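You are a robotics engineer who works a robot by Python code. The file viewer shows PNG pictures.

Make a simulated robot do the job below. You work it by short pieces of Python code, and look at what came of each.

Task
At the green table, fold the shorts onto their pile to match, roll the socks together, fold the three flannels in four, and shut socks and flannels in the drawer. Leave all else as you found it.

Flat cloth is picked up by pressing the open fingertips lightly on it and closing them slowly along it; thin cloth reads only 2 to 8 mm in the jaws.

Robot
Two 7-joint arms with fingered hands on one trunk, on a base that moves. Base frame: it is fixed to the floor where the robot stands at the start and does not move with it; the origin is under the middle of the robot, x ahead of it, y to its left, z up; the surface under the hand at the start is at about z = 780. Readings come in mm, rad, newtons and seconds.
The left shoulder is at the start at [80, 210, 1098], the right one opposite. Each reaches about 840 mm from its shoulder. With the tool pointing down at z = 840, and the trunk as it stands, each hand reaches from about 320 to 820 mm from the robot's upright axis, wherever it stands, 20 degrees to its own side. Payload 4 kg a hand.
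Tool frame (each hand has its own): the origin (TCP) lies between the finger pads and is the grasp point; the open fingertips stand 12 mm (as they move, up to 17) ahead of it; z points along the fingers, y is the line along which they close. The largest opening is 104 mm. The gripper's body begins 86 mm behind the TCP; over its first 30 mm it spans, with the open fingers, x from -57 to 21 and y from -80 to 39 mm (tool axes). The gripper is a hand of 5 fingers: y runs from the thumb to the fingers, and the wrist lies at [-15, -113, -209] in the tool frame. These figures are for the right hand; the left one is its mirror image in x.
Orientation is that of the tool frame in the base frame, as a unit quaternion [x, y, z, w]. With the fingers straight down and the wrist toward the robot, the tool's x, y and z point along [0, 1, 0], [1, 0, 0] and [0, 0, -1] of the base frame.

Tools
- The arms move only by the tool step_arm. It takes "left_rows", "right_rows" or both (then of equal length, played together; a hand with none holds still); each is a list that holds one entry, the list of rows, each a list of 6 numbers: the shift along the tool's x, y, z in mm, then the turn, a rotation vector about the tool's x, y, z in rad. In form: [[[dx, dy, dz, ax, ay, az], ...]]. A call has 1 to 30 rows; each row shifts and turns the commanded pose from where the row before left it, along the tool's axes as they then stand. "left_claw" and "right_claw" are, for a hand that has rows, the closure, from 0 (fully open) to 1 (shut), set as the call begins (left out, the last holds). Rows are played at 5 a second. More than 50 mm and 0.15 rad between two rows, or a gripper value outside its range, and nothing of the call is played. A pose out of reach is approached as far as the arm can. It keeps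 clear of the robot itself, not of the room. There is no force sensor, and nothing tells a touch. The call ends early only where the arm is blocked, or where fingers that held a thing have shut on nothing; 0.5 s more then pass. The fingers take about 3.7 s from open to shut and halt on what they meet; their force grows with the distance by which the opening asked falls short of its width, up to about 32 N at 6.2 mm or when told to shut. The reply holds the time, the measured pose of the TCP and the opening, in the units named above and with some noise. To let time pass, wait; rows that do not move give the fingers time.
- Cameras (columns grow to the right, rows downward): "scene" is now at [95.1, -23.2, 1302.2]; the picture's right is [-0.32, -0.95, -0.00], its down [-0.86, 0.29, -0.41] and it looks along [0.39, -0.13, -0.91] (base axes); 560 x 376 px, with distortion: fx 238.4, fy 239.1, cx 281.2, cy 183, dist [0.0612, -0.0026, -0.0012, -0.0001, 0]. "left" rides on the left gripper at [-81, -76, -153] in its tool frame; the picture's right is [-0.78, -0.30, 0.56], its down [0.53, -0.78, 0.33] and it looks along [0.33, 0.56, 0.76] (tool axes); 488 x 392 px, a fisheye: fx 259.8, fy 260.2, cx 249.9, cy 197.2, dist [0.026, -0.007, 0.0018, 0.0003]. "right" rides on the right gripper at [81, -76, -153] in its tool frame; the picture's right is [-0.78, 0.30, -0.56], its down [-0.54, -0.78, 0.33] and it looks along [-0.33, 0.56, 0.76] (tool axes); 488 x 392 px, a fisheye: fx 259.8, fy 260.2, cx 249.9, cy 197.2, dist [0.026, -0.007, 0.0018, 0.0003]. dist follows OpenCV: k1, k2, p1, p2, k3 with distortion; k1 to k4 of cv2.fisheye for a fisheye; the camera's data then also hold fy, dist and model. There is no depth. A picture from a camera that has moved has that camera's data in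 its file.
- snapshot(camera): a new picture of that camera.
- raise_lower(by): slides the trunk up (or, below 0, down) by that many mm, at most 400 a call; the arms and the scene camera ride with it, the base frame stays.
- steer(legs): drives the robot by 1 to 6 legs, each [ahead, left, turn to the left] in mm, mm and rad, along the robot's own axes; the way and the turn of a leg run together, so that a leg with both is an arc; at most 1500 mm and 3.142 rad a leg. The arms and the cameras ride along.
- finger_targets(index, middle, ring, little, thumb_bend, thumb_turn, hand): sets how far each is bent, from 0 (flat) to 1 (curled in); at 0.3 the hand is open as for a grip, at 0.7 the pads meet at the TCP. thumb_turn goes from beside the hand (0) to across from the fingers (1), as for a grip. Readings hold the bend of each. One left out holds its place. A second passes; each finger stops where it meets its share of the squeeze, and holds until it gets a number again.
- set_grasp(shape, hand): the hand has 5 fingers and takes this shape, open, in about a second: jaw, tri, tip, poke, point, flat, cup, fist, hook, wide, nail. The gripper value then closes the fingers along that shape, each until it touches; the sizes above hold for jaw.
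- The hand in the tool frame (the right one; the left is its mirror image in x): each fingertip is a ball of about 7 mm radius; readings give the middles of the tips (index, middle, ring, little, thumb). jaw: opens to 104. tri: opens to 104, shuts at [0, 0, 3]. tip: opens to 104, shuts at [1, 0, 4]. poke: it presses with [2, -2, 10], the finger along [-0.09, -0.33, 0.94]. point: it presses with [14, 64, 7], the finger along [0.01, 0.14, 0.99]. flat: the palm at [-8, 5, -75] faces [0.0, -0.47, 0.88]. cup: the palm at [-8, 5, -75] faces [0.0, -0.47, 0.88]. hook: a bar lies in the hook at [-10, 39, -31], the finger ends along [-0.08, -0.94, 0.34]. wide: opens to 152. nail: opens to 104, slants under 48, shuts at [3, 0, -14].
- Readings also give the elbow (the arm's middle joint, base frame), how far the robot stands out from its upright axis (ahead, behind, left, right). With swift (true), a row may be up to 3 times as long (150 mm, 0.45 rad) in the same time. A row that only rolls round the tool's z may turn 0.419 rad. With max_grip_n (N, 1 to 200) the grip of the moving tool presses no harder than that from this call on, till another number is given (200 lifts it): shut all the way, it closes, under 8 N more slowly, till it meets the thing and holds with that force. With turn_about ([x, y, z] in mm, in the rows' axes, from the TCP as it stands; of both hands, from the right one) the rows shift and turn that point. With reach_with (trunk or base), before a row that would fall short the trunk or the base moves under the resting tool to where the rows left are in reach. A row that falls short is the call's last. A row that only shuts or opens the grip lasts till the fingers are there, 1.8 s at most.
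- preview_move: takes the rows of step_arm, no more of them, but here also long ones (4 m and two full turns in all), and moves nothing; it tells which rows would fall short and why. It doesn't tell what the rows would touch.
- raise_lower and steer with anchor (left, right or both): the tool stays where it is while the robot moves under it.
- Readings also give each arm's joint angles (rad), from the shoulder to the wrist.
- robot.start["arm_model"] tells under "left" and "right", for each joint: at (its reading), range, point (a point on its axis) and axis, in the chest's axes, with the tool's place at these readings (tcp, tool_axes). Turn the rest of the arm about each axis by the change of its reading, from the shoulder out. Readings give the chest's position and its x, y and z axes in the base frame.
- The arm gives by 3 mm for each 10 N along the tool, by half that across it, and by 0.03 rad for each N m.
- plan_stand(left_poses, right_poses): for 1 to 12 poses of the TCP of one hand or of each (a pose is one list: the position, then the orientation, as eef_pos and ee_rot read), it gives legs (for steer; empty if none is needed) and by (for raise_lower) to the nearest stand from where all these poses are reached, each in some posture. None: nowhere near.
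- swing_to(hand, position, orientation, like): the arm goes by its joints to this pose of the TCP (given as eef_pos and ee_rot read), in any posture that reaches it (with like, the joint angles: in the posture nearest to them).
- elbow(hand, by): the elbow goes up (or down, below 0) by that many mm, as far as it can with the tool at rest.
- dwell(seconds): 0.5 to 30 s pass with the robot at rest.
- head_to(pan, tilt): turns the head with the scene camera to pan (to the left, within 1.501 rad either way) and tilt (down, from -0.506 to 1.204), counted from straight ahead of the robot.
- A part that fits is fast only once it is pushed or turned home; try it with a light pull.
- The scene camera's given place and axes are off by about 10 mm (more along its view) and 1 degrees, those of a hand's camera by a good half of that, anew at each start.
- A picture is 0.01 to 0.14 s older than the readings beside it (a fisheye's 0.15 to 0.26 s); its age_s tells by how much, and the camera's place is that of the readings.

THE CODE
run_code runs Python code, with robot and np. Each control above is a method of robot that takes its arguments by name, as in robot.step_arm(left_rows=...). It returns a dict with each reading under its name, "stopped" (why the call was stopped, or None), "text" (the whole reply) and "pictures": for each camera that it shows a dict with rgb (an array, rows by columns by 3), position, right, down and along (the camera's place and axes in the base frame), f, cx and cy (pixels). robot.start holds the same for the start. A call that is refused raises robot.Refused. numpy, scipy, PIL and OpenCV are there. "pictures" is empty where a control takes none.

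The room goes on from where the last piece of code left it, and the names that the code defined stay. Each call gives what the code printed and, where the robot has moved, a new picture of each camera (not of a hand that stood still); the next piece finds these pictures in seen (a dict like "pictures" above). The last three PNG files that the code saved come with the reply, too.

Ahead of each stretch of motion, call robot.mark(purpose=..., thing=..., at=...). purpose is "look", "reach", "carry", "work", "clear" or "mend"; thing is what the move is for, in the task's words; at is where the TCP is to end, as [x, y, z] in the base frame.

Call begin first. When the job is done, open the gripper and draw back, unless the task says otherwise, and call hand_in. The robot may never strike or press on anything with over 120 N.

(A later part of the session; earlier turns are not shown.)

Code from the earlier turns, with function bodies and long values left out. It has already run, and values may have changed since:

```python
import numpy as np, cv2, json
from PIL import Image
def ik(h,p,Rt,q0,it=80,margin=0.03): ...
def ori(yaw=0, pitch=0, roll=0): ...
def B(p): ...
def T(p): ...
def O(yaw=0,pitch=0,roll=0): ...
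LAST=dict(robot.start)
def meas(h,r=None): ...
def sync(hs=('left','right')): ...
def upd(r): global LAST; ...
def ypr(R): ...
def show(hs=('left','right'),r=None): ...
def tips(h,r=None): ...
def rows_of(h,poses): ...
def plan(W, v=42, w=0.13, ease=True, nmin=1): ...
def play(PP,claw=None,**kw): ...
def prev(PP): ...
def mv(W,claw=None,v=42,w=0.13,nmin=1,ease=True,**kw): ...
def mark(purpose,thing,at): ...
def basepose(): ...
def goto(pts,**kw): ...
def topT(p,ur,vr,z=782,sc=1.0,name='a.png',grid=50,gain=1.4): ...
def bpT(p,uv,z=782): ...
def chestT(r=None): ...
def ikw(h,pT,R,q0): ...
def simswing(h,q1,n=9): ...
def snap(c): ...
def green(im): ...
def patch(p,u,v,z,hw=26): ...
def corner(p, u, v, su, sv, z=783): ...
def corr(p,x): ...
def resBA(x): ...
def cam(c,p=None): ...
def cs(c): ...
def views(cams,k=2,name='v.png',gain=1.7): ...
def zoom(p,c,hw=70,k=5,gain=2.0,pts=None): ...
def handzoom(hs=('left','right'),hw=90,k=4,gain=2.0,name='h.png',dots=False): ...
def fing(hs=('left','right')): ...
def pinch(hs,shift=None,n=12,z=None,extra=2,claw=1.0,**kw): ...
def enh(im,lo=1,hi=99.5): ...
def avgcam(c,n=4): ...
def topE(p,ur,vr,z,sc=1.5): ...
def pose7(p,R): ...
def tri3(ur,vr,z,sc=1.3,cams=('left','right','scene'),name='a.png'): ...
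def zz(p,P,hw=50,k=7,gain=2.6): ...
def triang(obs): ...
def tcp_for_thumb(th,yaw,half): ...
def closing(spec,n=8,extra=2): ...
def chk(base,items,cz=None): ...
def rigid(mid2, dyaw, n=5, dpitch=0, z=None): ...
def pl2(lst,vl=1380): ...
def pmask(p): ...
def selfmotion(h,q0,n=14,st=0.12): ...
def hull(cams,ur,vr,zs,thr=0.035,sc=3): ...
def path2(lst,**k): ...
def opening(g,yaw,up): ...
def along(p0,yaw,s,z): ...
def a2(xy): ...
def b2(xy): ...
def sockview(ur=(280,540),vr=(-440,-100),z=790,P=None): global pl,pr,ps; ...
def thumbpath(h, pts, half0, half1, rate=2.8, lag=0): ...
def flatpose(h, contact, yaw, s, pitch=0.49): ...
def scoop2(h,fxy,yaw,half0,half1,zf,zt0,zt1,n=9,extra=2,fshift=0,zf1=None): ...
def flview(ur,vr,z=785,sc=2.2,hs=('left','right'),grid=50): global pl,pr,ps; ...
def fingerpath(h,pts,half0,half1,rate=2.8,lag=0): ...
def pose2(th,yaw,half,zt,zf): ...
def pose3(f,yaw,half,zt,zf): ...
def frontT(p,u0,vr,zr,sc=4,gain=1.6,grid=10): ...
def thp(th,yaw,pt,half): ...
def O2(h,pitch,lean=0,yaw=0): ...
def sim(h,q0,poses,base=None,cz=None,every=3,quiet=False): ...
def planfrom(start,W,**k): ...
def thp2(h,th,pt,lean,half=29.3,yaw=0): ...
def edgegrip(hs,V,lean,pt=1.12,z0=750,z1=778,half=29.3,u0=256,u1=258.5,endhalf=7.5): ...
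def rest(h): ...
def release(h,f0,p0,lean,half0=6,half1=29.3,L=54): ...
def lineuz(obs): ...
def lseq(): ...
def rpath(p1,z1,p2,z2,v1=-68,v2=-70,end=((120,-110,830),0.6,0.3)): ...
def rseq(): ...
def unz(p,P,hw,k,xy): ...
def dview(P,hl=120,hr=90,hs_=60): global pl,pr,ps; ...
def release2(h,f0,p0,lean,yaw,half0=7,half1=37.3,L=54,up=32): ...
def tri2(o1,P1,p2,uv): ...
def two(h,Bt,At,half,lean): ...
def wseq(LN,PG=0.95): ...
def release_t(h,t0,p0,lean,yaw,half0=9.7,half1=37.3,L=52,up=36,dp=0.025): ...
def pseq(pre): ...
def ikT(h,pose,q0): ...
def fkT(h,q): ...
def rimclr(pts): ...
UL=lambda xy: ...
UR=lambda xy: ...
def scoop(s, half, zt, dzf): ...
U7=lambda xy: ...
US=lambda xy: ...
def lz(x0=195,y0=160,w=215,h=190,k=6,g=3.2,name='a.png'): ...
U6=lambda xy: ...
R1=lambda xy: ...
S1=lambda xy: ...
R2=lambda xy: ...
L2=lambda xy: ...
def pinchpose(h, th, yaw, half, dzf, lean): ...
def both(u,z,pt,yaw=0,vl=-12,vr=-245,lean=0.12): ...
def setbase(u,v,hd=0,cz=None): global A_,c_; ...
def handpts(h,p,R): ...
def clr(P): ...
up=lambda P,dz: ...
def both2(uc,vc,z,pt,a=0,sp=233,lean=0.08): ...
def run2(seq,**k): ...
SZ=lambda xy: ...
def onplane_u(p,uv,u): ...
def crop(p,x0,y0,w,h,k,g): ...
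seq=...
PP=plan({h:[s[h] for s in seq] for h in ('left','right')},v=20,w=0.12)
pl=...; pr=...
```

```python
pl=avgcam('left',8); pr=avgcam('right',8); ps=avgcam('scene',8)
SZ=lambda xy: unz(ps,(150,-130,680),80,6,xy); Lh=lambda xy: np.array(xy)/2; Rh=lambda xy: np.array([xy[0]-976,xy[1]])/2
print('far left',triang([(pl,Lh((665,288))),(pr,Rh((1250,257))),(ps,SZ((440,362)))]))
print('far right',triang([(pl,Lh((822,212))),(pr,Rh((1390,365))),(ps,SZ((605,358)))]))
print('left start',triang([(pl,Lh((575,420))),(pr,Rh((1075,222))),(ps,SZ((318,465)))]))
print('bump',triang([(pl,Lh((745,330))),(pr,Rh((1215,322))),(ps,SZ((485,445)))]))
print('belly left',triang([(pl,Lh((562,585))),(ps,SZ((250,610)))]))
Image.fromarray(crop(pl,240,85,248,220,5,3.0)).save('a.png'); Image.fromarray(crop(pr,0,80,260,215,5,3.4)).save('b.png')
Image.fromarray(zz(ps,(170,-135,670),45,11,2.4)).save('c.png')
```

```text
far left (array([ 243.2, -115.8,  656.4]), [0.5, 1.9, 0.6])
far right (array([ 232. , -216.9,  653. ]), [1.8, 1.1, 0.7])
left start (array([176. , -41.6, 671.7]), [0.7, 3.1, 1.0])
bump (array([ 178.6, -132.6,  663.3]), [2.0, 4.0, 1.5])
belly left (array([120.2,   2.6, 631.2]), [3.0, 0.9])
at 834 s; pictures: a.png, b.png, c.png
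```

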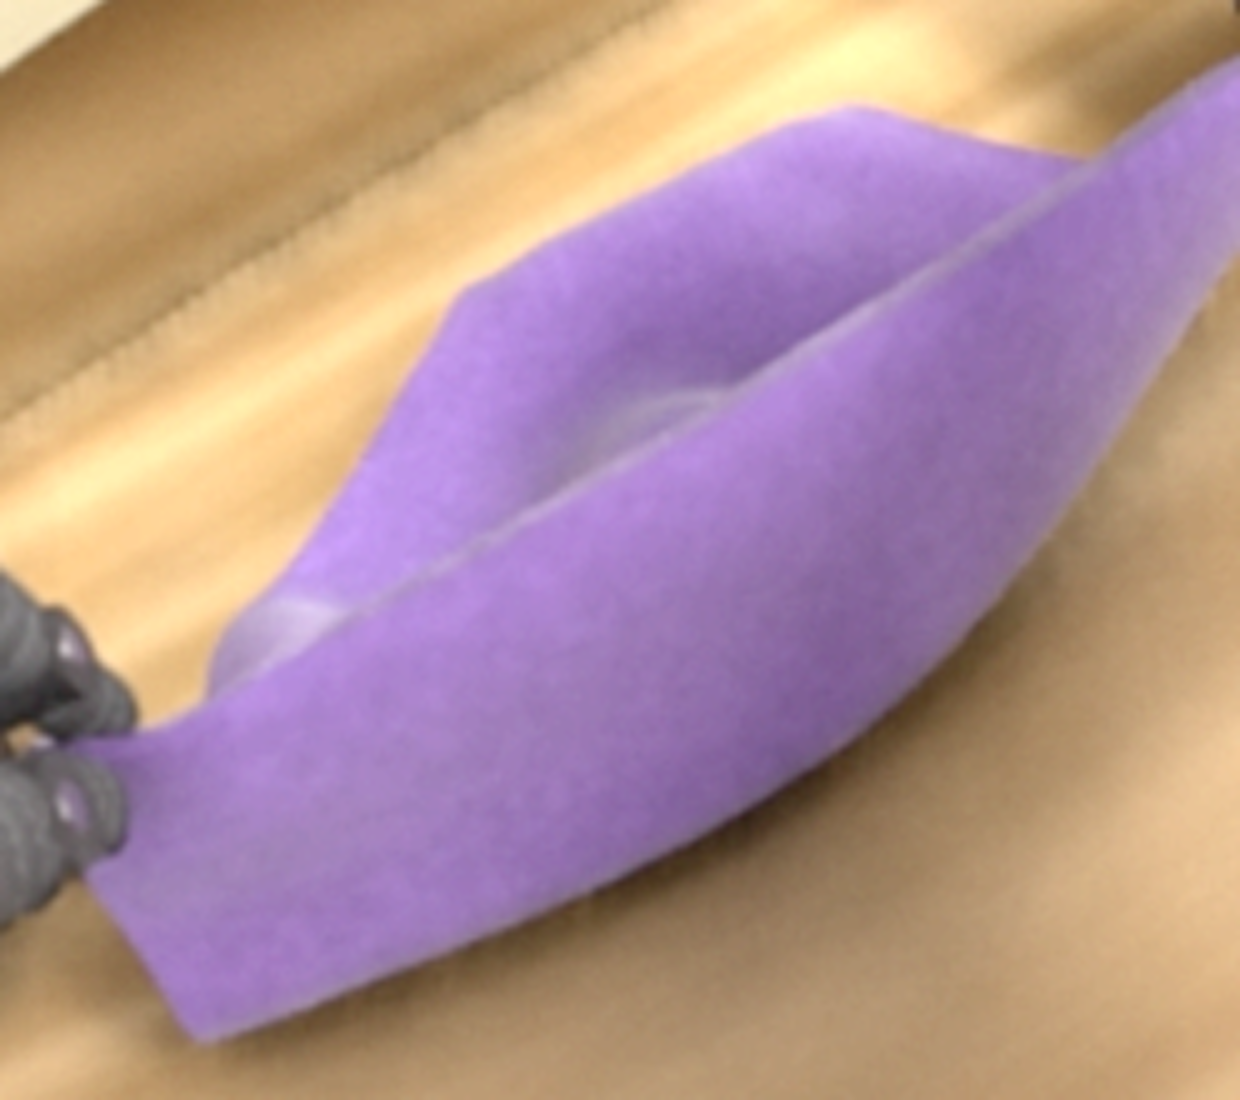

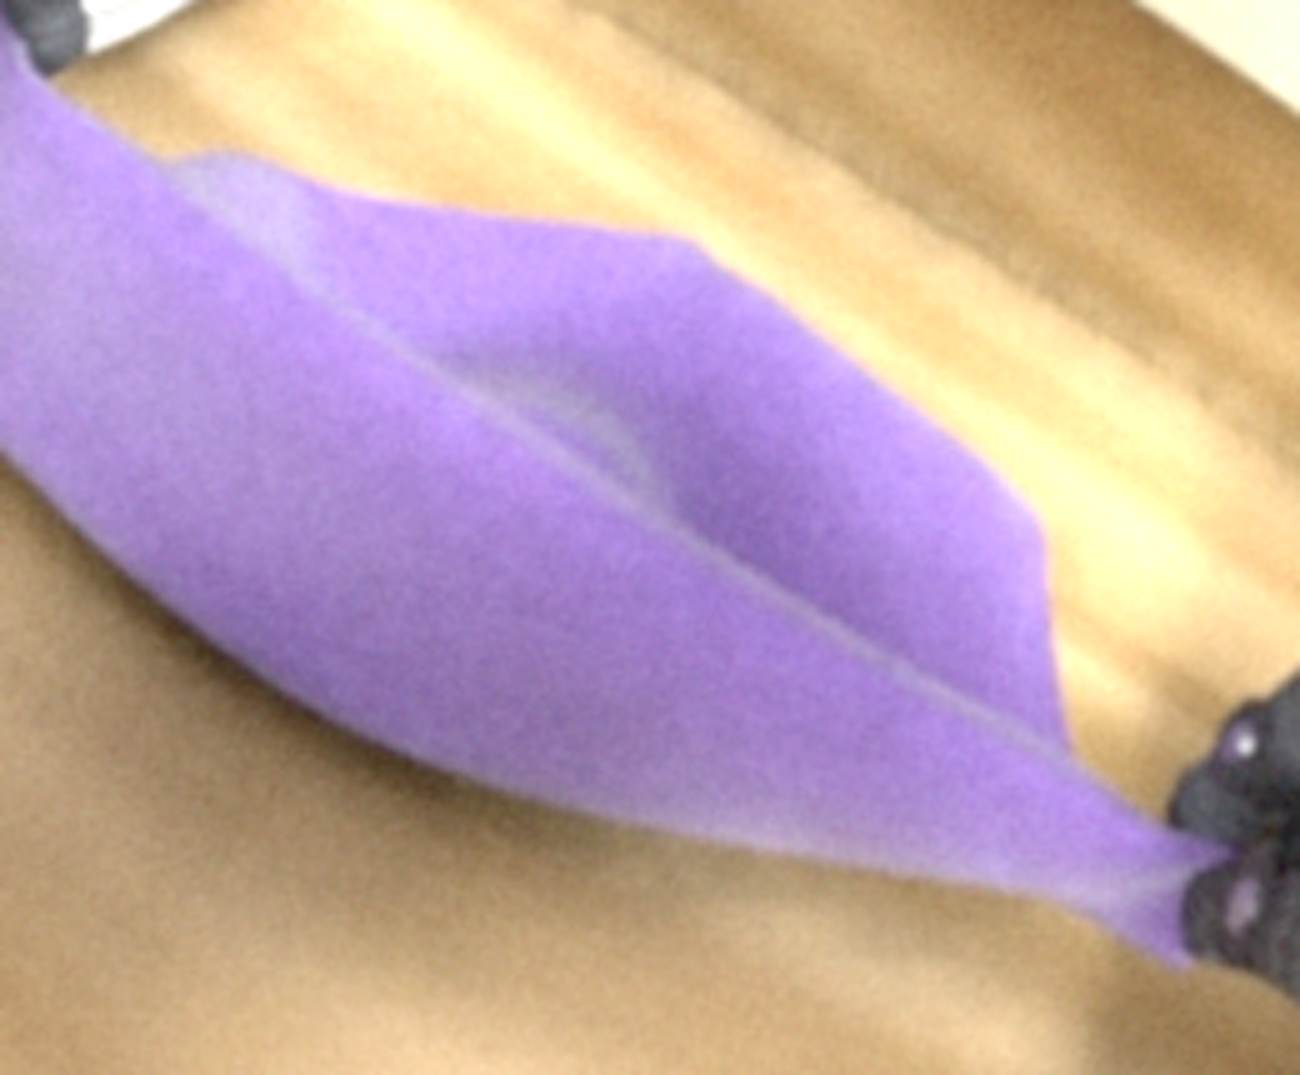

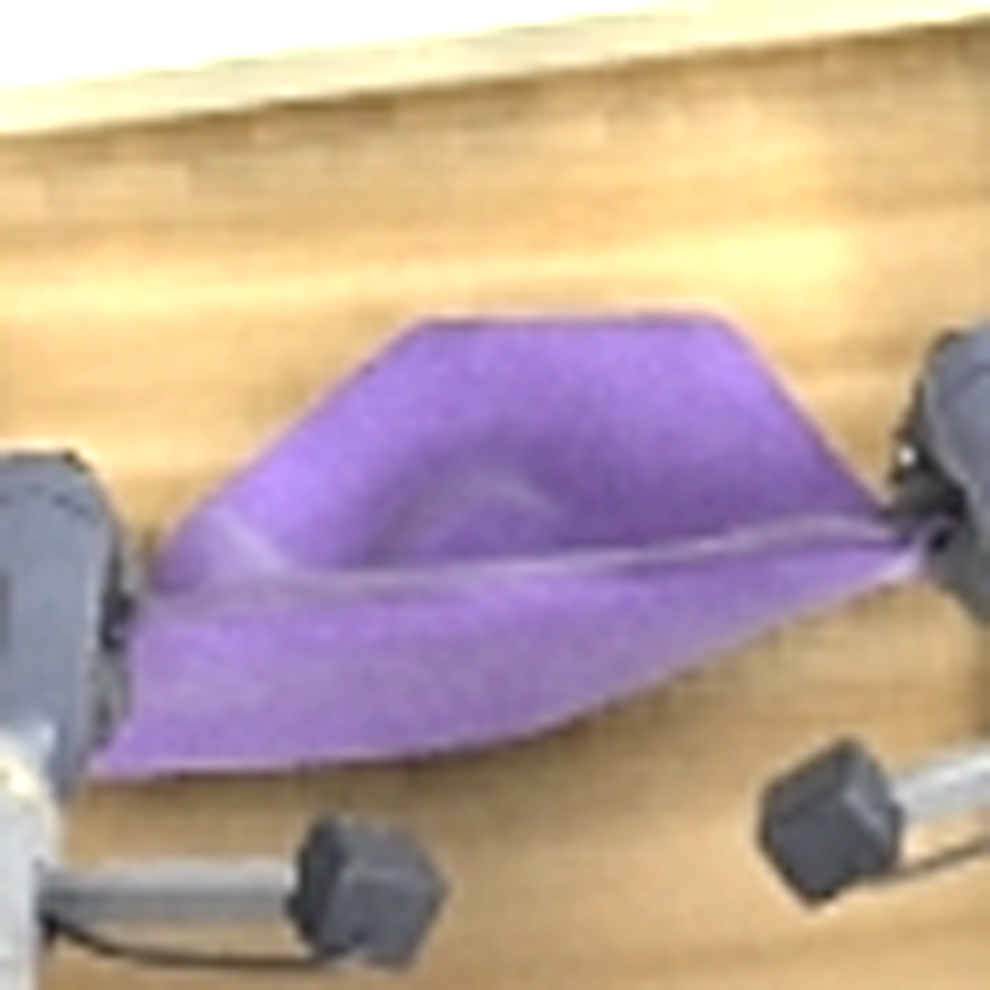

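```python
mark('mend','purple flannel',(88,-254,664))
r=upd(robot.elbow(hand='right',by=-70)); print(r['stopped']); show(('right',))
seq=[both2(100,-135,688,0.3,sp=237),both2(86,-135,664,0.3,sp=237)]
PP=plan({h:[s[h] for s in seq] for h in ('left','right')},v=12,w=0.12)
for h in PP: print(sim(h,LAST[h+'_joint angles'],PP[h],every=3)[1:])
print([round(clr(handpts(h,seq[-1][h][0],seq[-1][h][1])[[i for i in range(28) if i%6 in (4,5) or i>=18]])) for h in PP])
prev(PP)
```

```text
None
right tcp [ 124.3 -256.4  711.6] ypr [0.007 0.3   0.073] d_cmd [-0.7 -2.9 -0.4] w 0.0 elbow [-290. -124.  941.] q [-1.86  0.62  2.44  1.77  0.51 -0.67 -1.12]
t 834.9 chest [-301.7  -90.2 1175.7] hd -0.003 out [460.0, 270.0, 300.0, 300.0]
   left 2 [106. -17. 695.] [ 0.6  -0.49 -0.69  1.69 -0.41 -0.37  0.21] el [-358.   44.  918.] e 0.3 m 0.66
   left 5 [ 88. -16. 669.] [ 0.59 -0.53 -0.64  1.62 -0.43 -0.25  0.21] el [-367.   40.  925.] e 0.2 m 0.62
   left 6 [ 86. -16. 664.] [ 0.59 -0.53 -0.63  1.6  -0.43 -0.23  0.21] el [-368.   39.  925.] e 0.1 m 0.62
(np.float64(0.62), np.float64(0.3))
   right 2 [ 106. -254.  695.] [-1.84  0.68  2.52  1.74  0.63 -0.67 -1.3 ] el [-288. -108.  953.] e 0.0 m 0.03
   right 5 [  88. -254.  669.] [-1.8   0.7   2.54  1.68  0.71 -0.67 -1.44] el [-282. -102.  957.] e 18.0 m 0.03
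   right 6 [  86. -254.  664.] [-1.82  0.69  2.54  1.67  0.71 -0.65 -1.44] el [-284. -105.  955.] e 21.6 m 0.03
(np.float64(0.03), np.float64(21.6))
[38, 24]
right hand would fall short: row 5, 6, 7 (row 5: joint 3 at its end (1 is at the shoulder); short by 7.0 mm and 0.0 rad; another posture of the arm reaches the last pose; with reach_with the robot looks for a place from which the rows are in reach)
at 835 s; pictures: scene
```

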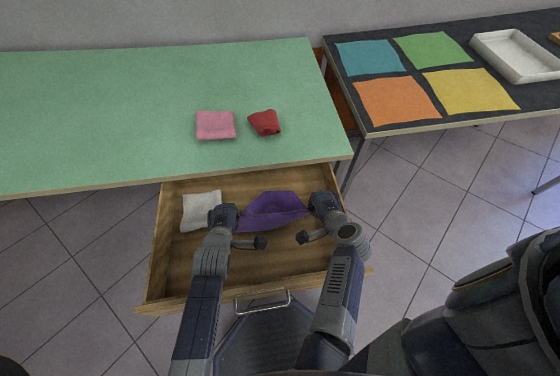

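```python
seq=[both2(110,-135,688,0.26,sp=236),both2(106,-135,664,0.24,sp=235)]
PP=plan({h:[s[h] for s in seq] for h in ('left','right')},v=12,w=0.12)
if prev(PP):
    play(PP); show(); 
    t0=tips('left')[4]
    rows=release_t('left',t0,0.3,0.08,0,half0=7.5,half1=27,L=30,up=40,dp=0.0)
    # keep the thumb's retreat short: the front panel is near
    print(np.round(T(rows[-1][0])),round(clr(handpts('left',T(rows[-1][0]),rows[-1][1])[18:])),round(clr(handpts('left',T(rows[7][0]),rows[7][1])[[i for i in range(28) if i%6 in (4,5) or i>=18]])))
    play({'left':rows},{'left':1-40/104}); show(('left',))
    pl=avgcam('left'); pr=avgcam('right'); ps=avgcam('scene')
    Image.fromarray(np.hstack([cv2.resize(np.clip(p['rgb']*2.6,0,255).astype(np.uint8),None,fx=2,fy=2,interpolation=cv2.INTER_CUBIC) for p in (pl,pr)])).save('h.png')
    Image.fromarray(zz(ps,(150,-130,660),60,8,2.2)).save('a.png')
```

```text
every row is in reach
left tcp [107.  -17.8 667.1] ypr [ 0.002  0.242 -0.084] d_cmd [ 1.  -0.3  3.1] w 0.0 elbow [-344.   47.  910.] q [ 0.63 -0.44 -0.72  1.6  -0.4  -0.39  0.22]
right tcp [ 105.3 -254.8  663.8] ypr [0.006 0.24  0.079] d_cmd [-0.7 -2.3 -0.2] w 0.0 elbow [-261. -101.  953.] q [-1.7   0.69  2.48  1.66  0.59 -0.7  -1.37]
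t 836.5 chest [-302.3  -90.3 1175. ] hd -0.003 out [440.0, 270.0, 300.0, 290.0]
[100. -18. 715.] 90 54
left tcp [ 99.5 -19.2 715.3] ypr [-0.001  0.295 -0.083] d_cmd [-0.1 -0.9 -0.1] w 32.0 elbow [-366.   52.  920.] q [ 0.52 -0.5  -0.67  1.78 -0.44 -0.44  0.26]
t 839.5 chest [-301.8  -90.2 1175.2] hd -0.003 out [450.0, 270.0, 300.0, 290.0]
at 840 s; pictures: scene, right, left, h.png, a.png
```

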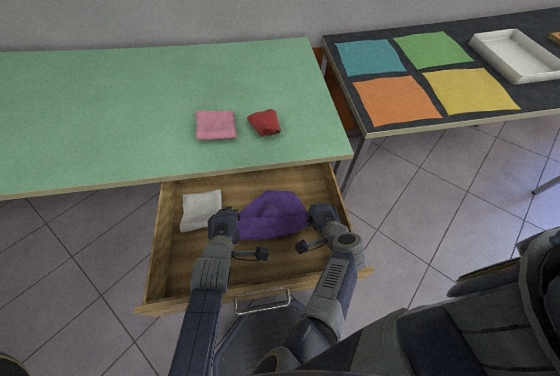

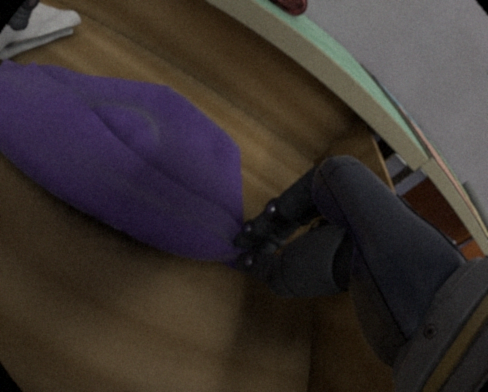

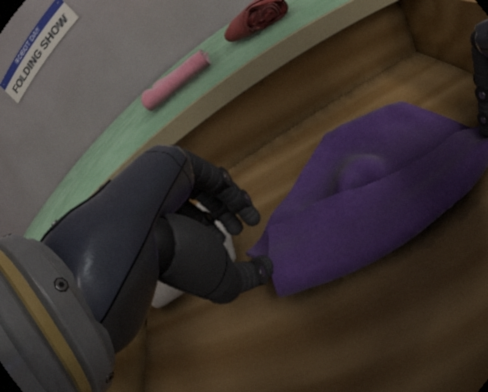

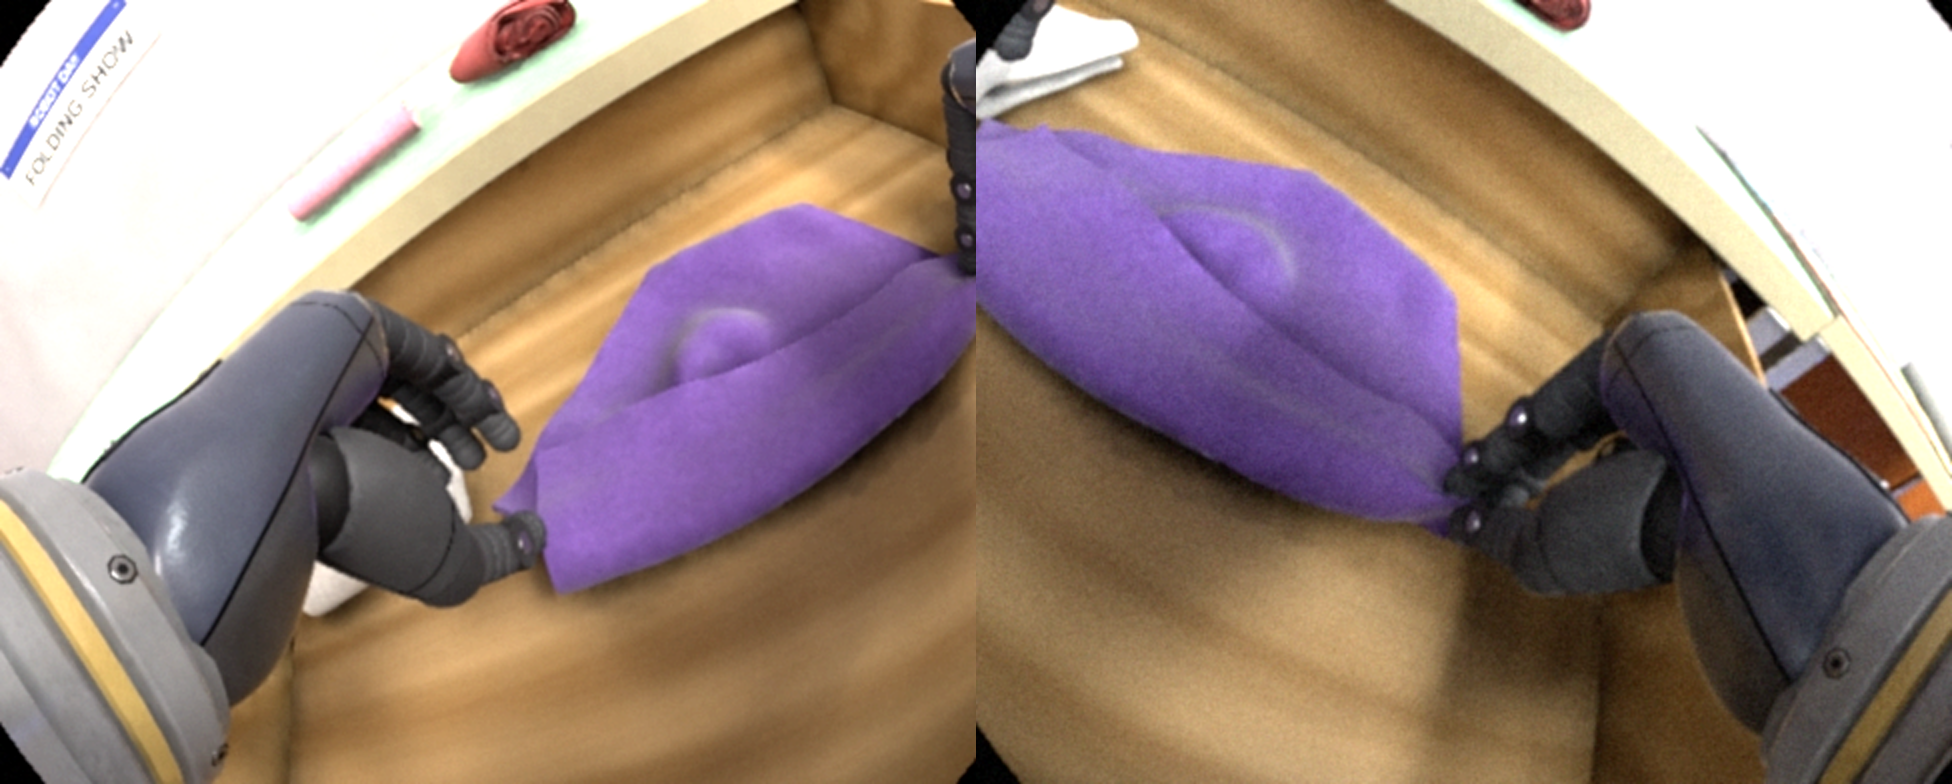

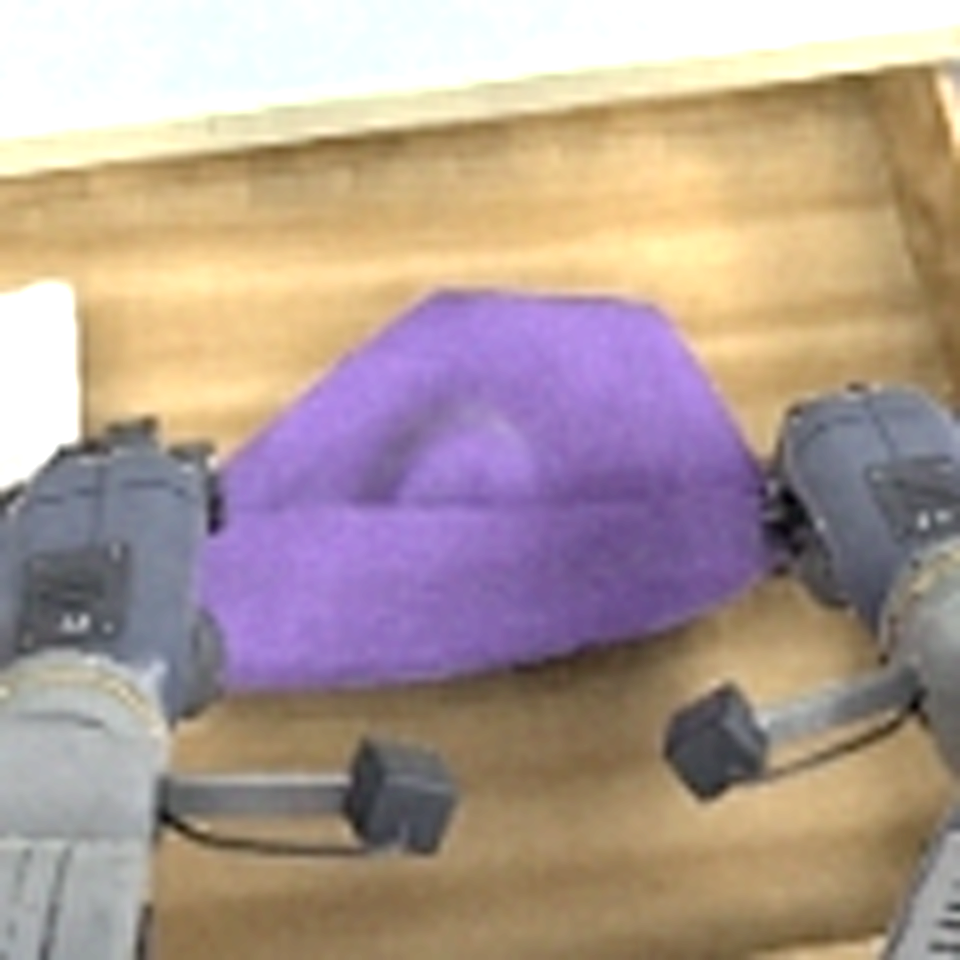

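```python
pl=avgcam('left',8); pr=avgcam('right',8); ps=avgcam('scene',8)
Image.fromarray(crop(pl,225,180,130,130,8,3.4)).save('a.png'); Image.fromarray(crop(pr,0,35,110,130,8,3.6)).save('b.png')
topT(pl,(40,270),(-280,40),z=660,sc=3.5,name='c.png',grid=25,gain=2.8)
print(np.round(T(pl['position'])),np.round(T(pr['position'])))
print('c1',triang([(pl,Lh((537,452))),(pr,Rh((1045,125)))]))
print('tip',triang([(pl,Lh((494,508))),(pr,Rh((985,120)))]))
```

```text
[-20. -85. 845.] [  -6. -184.  803.]
c1 (array([145.7, -20.5, 671.7]), [1.8, 1.9])
tip (array([134.7,  11.7, 664.6]), [1.1, 1.2])
at 840 s; pictures: a.png, b.png, c.png
```

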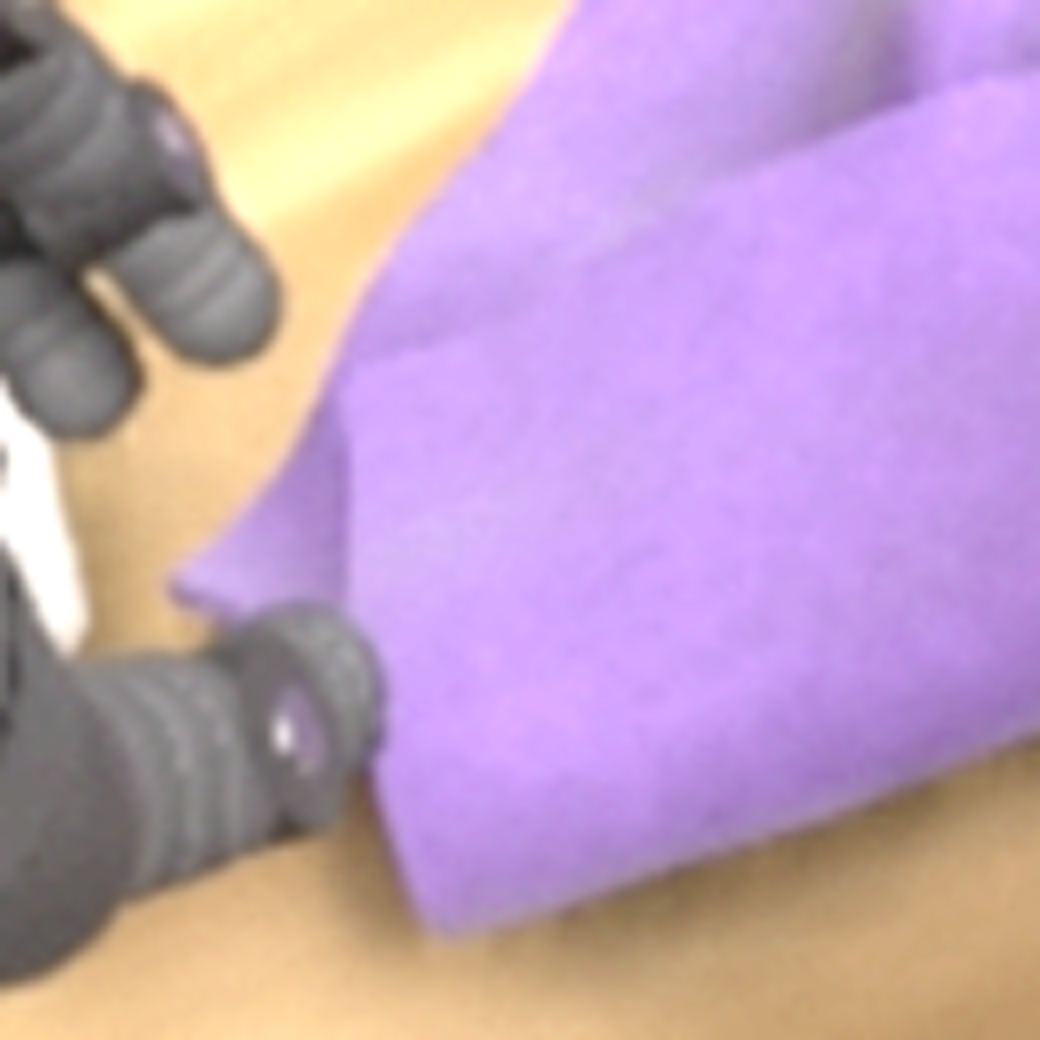

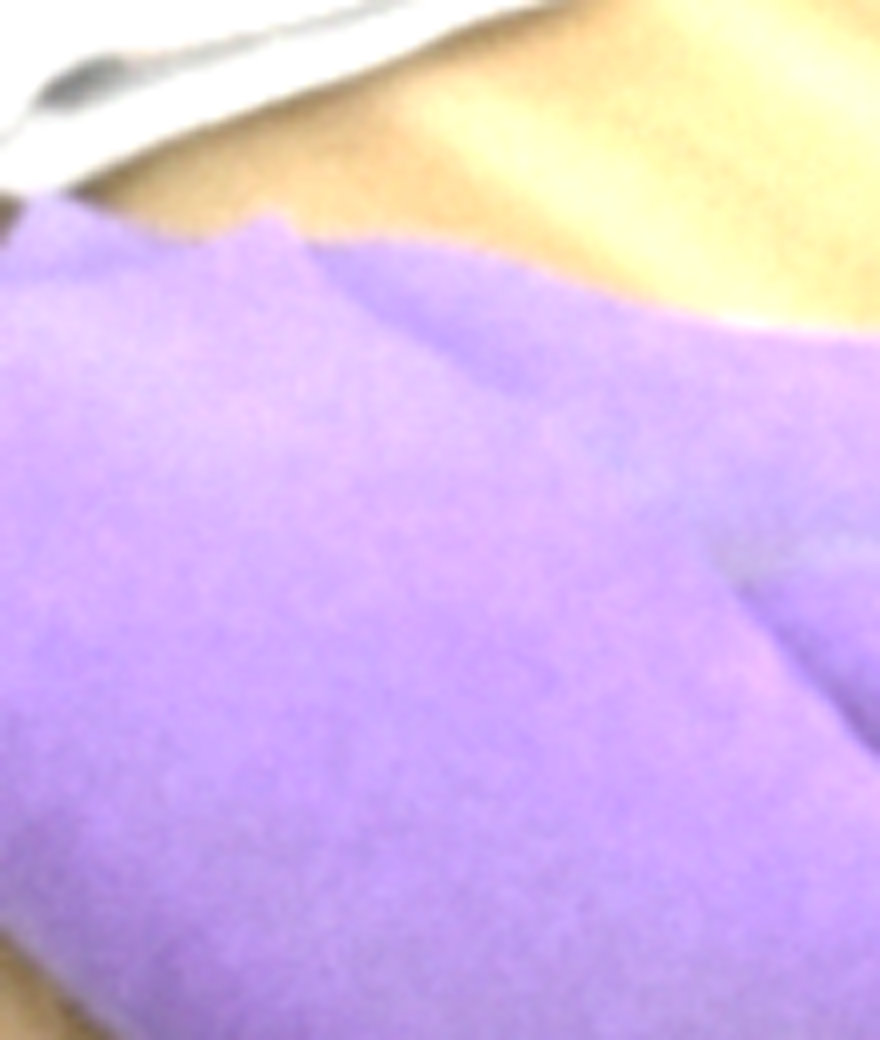

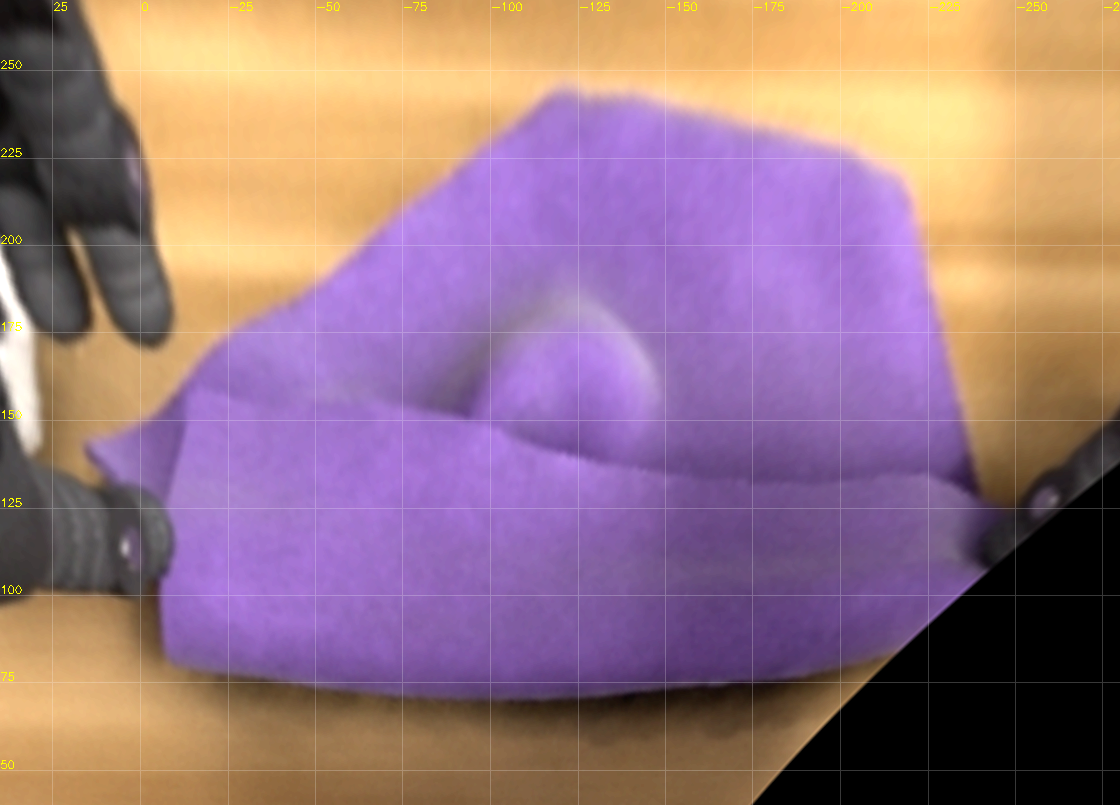

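```python
Y3=-1.2; H3=25.5
W=[((108,-8,722),O2('left',0.35,0.04,-0.55)),thp2('left',(118,8,690),0.45,0,H3,Y3),thp2('left',(120,5,676),0.45,0,H3,Y3)]
mark('mend','purple flannel',thp2('left',(131,-26,660),0.45,0,H3,Y3)[0])
PP=plan({'left':W},v=25); print(sim('left',LAST['left_joint angles'],PP['left'],every=4)[1:])
if prev(PP):
    play(PP,{'left':1-36/104}); show(('left',)); fing(('left',))
    pl=avgcam('left',6); pr=avgcam('right',6)
    Image.fromarray(crop(pl,195,150,200,190,6,3.4)).save('a.png'); Image.fromarray(crop(pr,0,15,110,130,8,3.2)).save('b.png')
```

```text
left 3 [105.  -9. 722.] [-0.22 -0.35  0.01  1.78  0.42 -0.51 -0.44] el [-340.  147.  899.] e 0.1 m 0.78
   left 7 [117.  -9. 718.] [-0.46 -0.17  0.48  1.59  1.09 -0.95 -1.3 ] el [-287.  142.  882.] e 0.1 m 0.97
   left 11 [128. -15. 689.] [-0.4   0.09  0.63  1.28  1.07 -1.33 -1.7 ] el [-218.  106.  875.] e 0.3 m 0.67
(np.float64(0.66), np.float64(0.3))
every row is in reach
left tcp [128.1 -15.5 689.6] ypr [-1.202  0.452 -0.002] d_cmd [ 0.1 -0.1  0.2] w 37.2 elbow [-219.  107.  875.] q [-0.34  0.08  0.57  1.28  1.09 -1.34 -1.7 ]
t 842.3 chest [-301.2  -89.8 1175.2] hd -0.003 out [490.0, 270.0, 320.0, 290.0]
left bend [0.56, 0.56, 0.56, 0.56, 0.56, 1.0] tips(tool) [[-6.1, 24.9, 4.5], [10.3, 26.1, 3.5], [0.3, -26.0, 2.9]] tipz [696.4 697.8 700.3 675.6]
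at 842 s; pictures: scene, left, a.png, b.png
```

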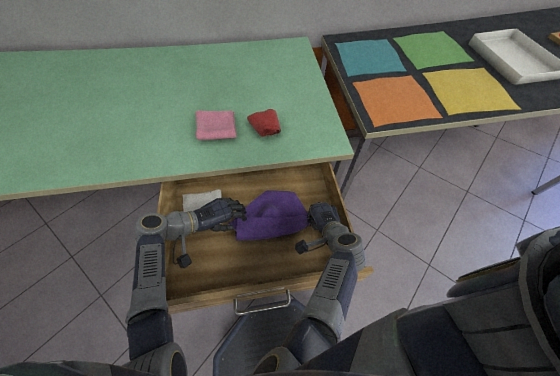

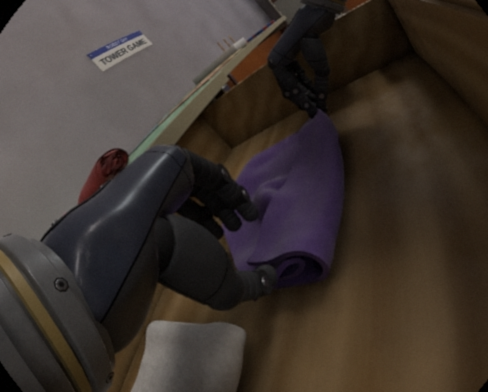

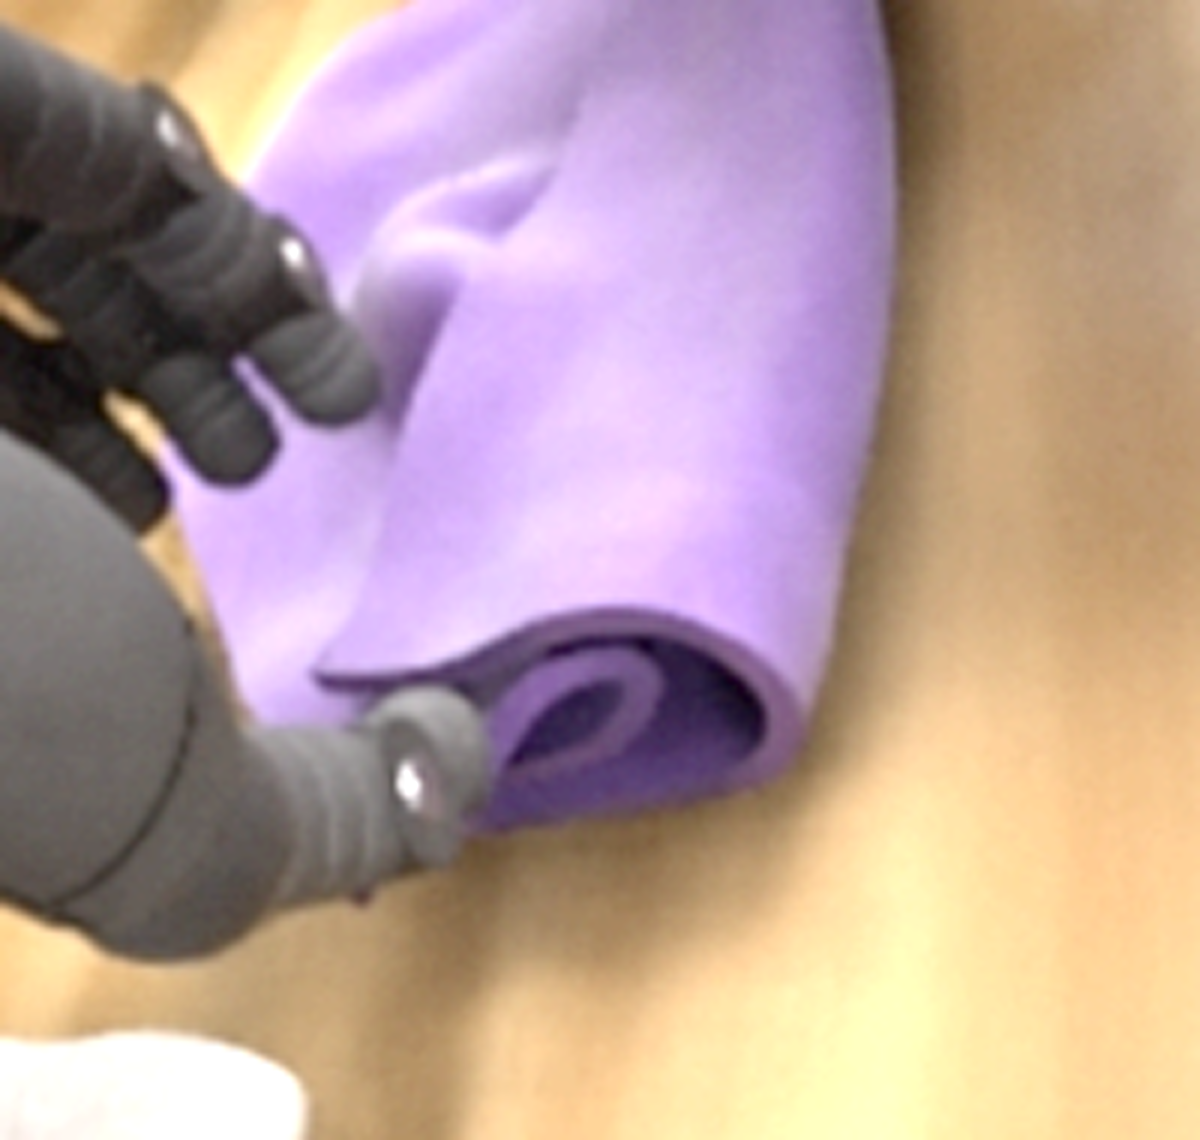

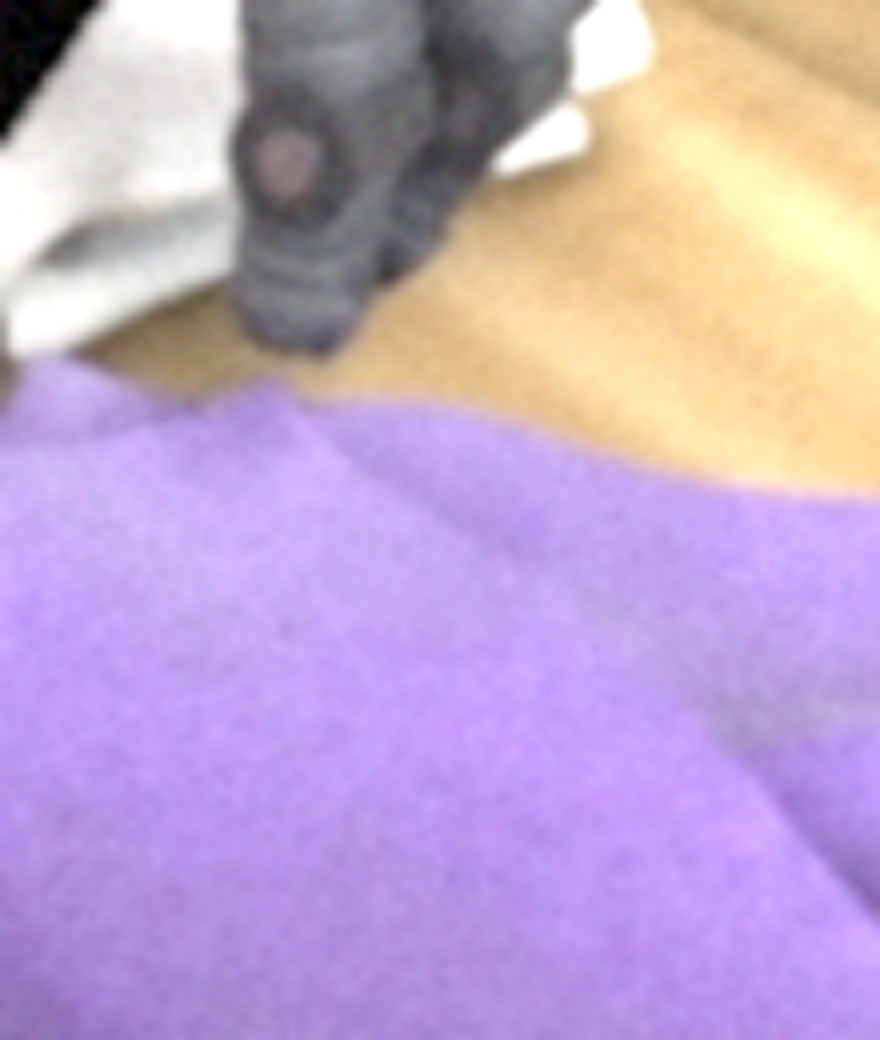

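```python
import inspect
show(('left','right'))
```

```text
left tcp [128.1 -15.5 689.6] ypr [-1.202  0.452 -0.002] d_cmd [ 0.1 -0.1  0.2] w 37.2 elbow [-219.  107.  875.] q [-0.34  0.08  0.57  1.28  1.09 -1.34 -1.7 ]
right tcp [ 105.5 -254.7  664.2] ypr [0.007 0.24  0.076] d_cmd [-0.5 -2.2  0.2] w 0.0 elbow [-262. -101.  953.] q [-1.7   0.69  2.48  1.66  0.59 -0.7  -1.37]
t 842.3 chest [-301.2  -89.8 1175.2] hd -0.003 out [490.0, 270.0, 320.0, 290.0]
at 842 s; pictures: none, as the robot has not moved
```

```python
dview((135,-20,668),hl=110,hr=110,hs_=70)
Image.fromarray(cv2.resize(np.clip(ps['rgb']*1.3,0,255).astype(np.uint8),None,fx=2.5,fy=2.5,interpolation=cv2.INTER_CUBIC)).save('s.png')
im=np.hstack([cv2.resize(np.clip(p['rgb']*1.8,0,255).astype(np.uint8),None,fx=2,fy=2,interpolation=cv2.INTER_CUBIC) for p in (pl,pr)]); Image.fromarray(im).save('w.png')
print(tips('left'))
```

```text
[[131.14163594 -40.3966713  696.43687245]
 [146.67645858 -35.09487197 697.83694721]
 [161.10682766 -26.92474629 700.30139328]
 [174.20857488 -19.15819337 713.27925426]
 [120.35920837   5.26863916 675.63426019]]
at 842 s; pictures: h.png, s.png, w.png
```

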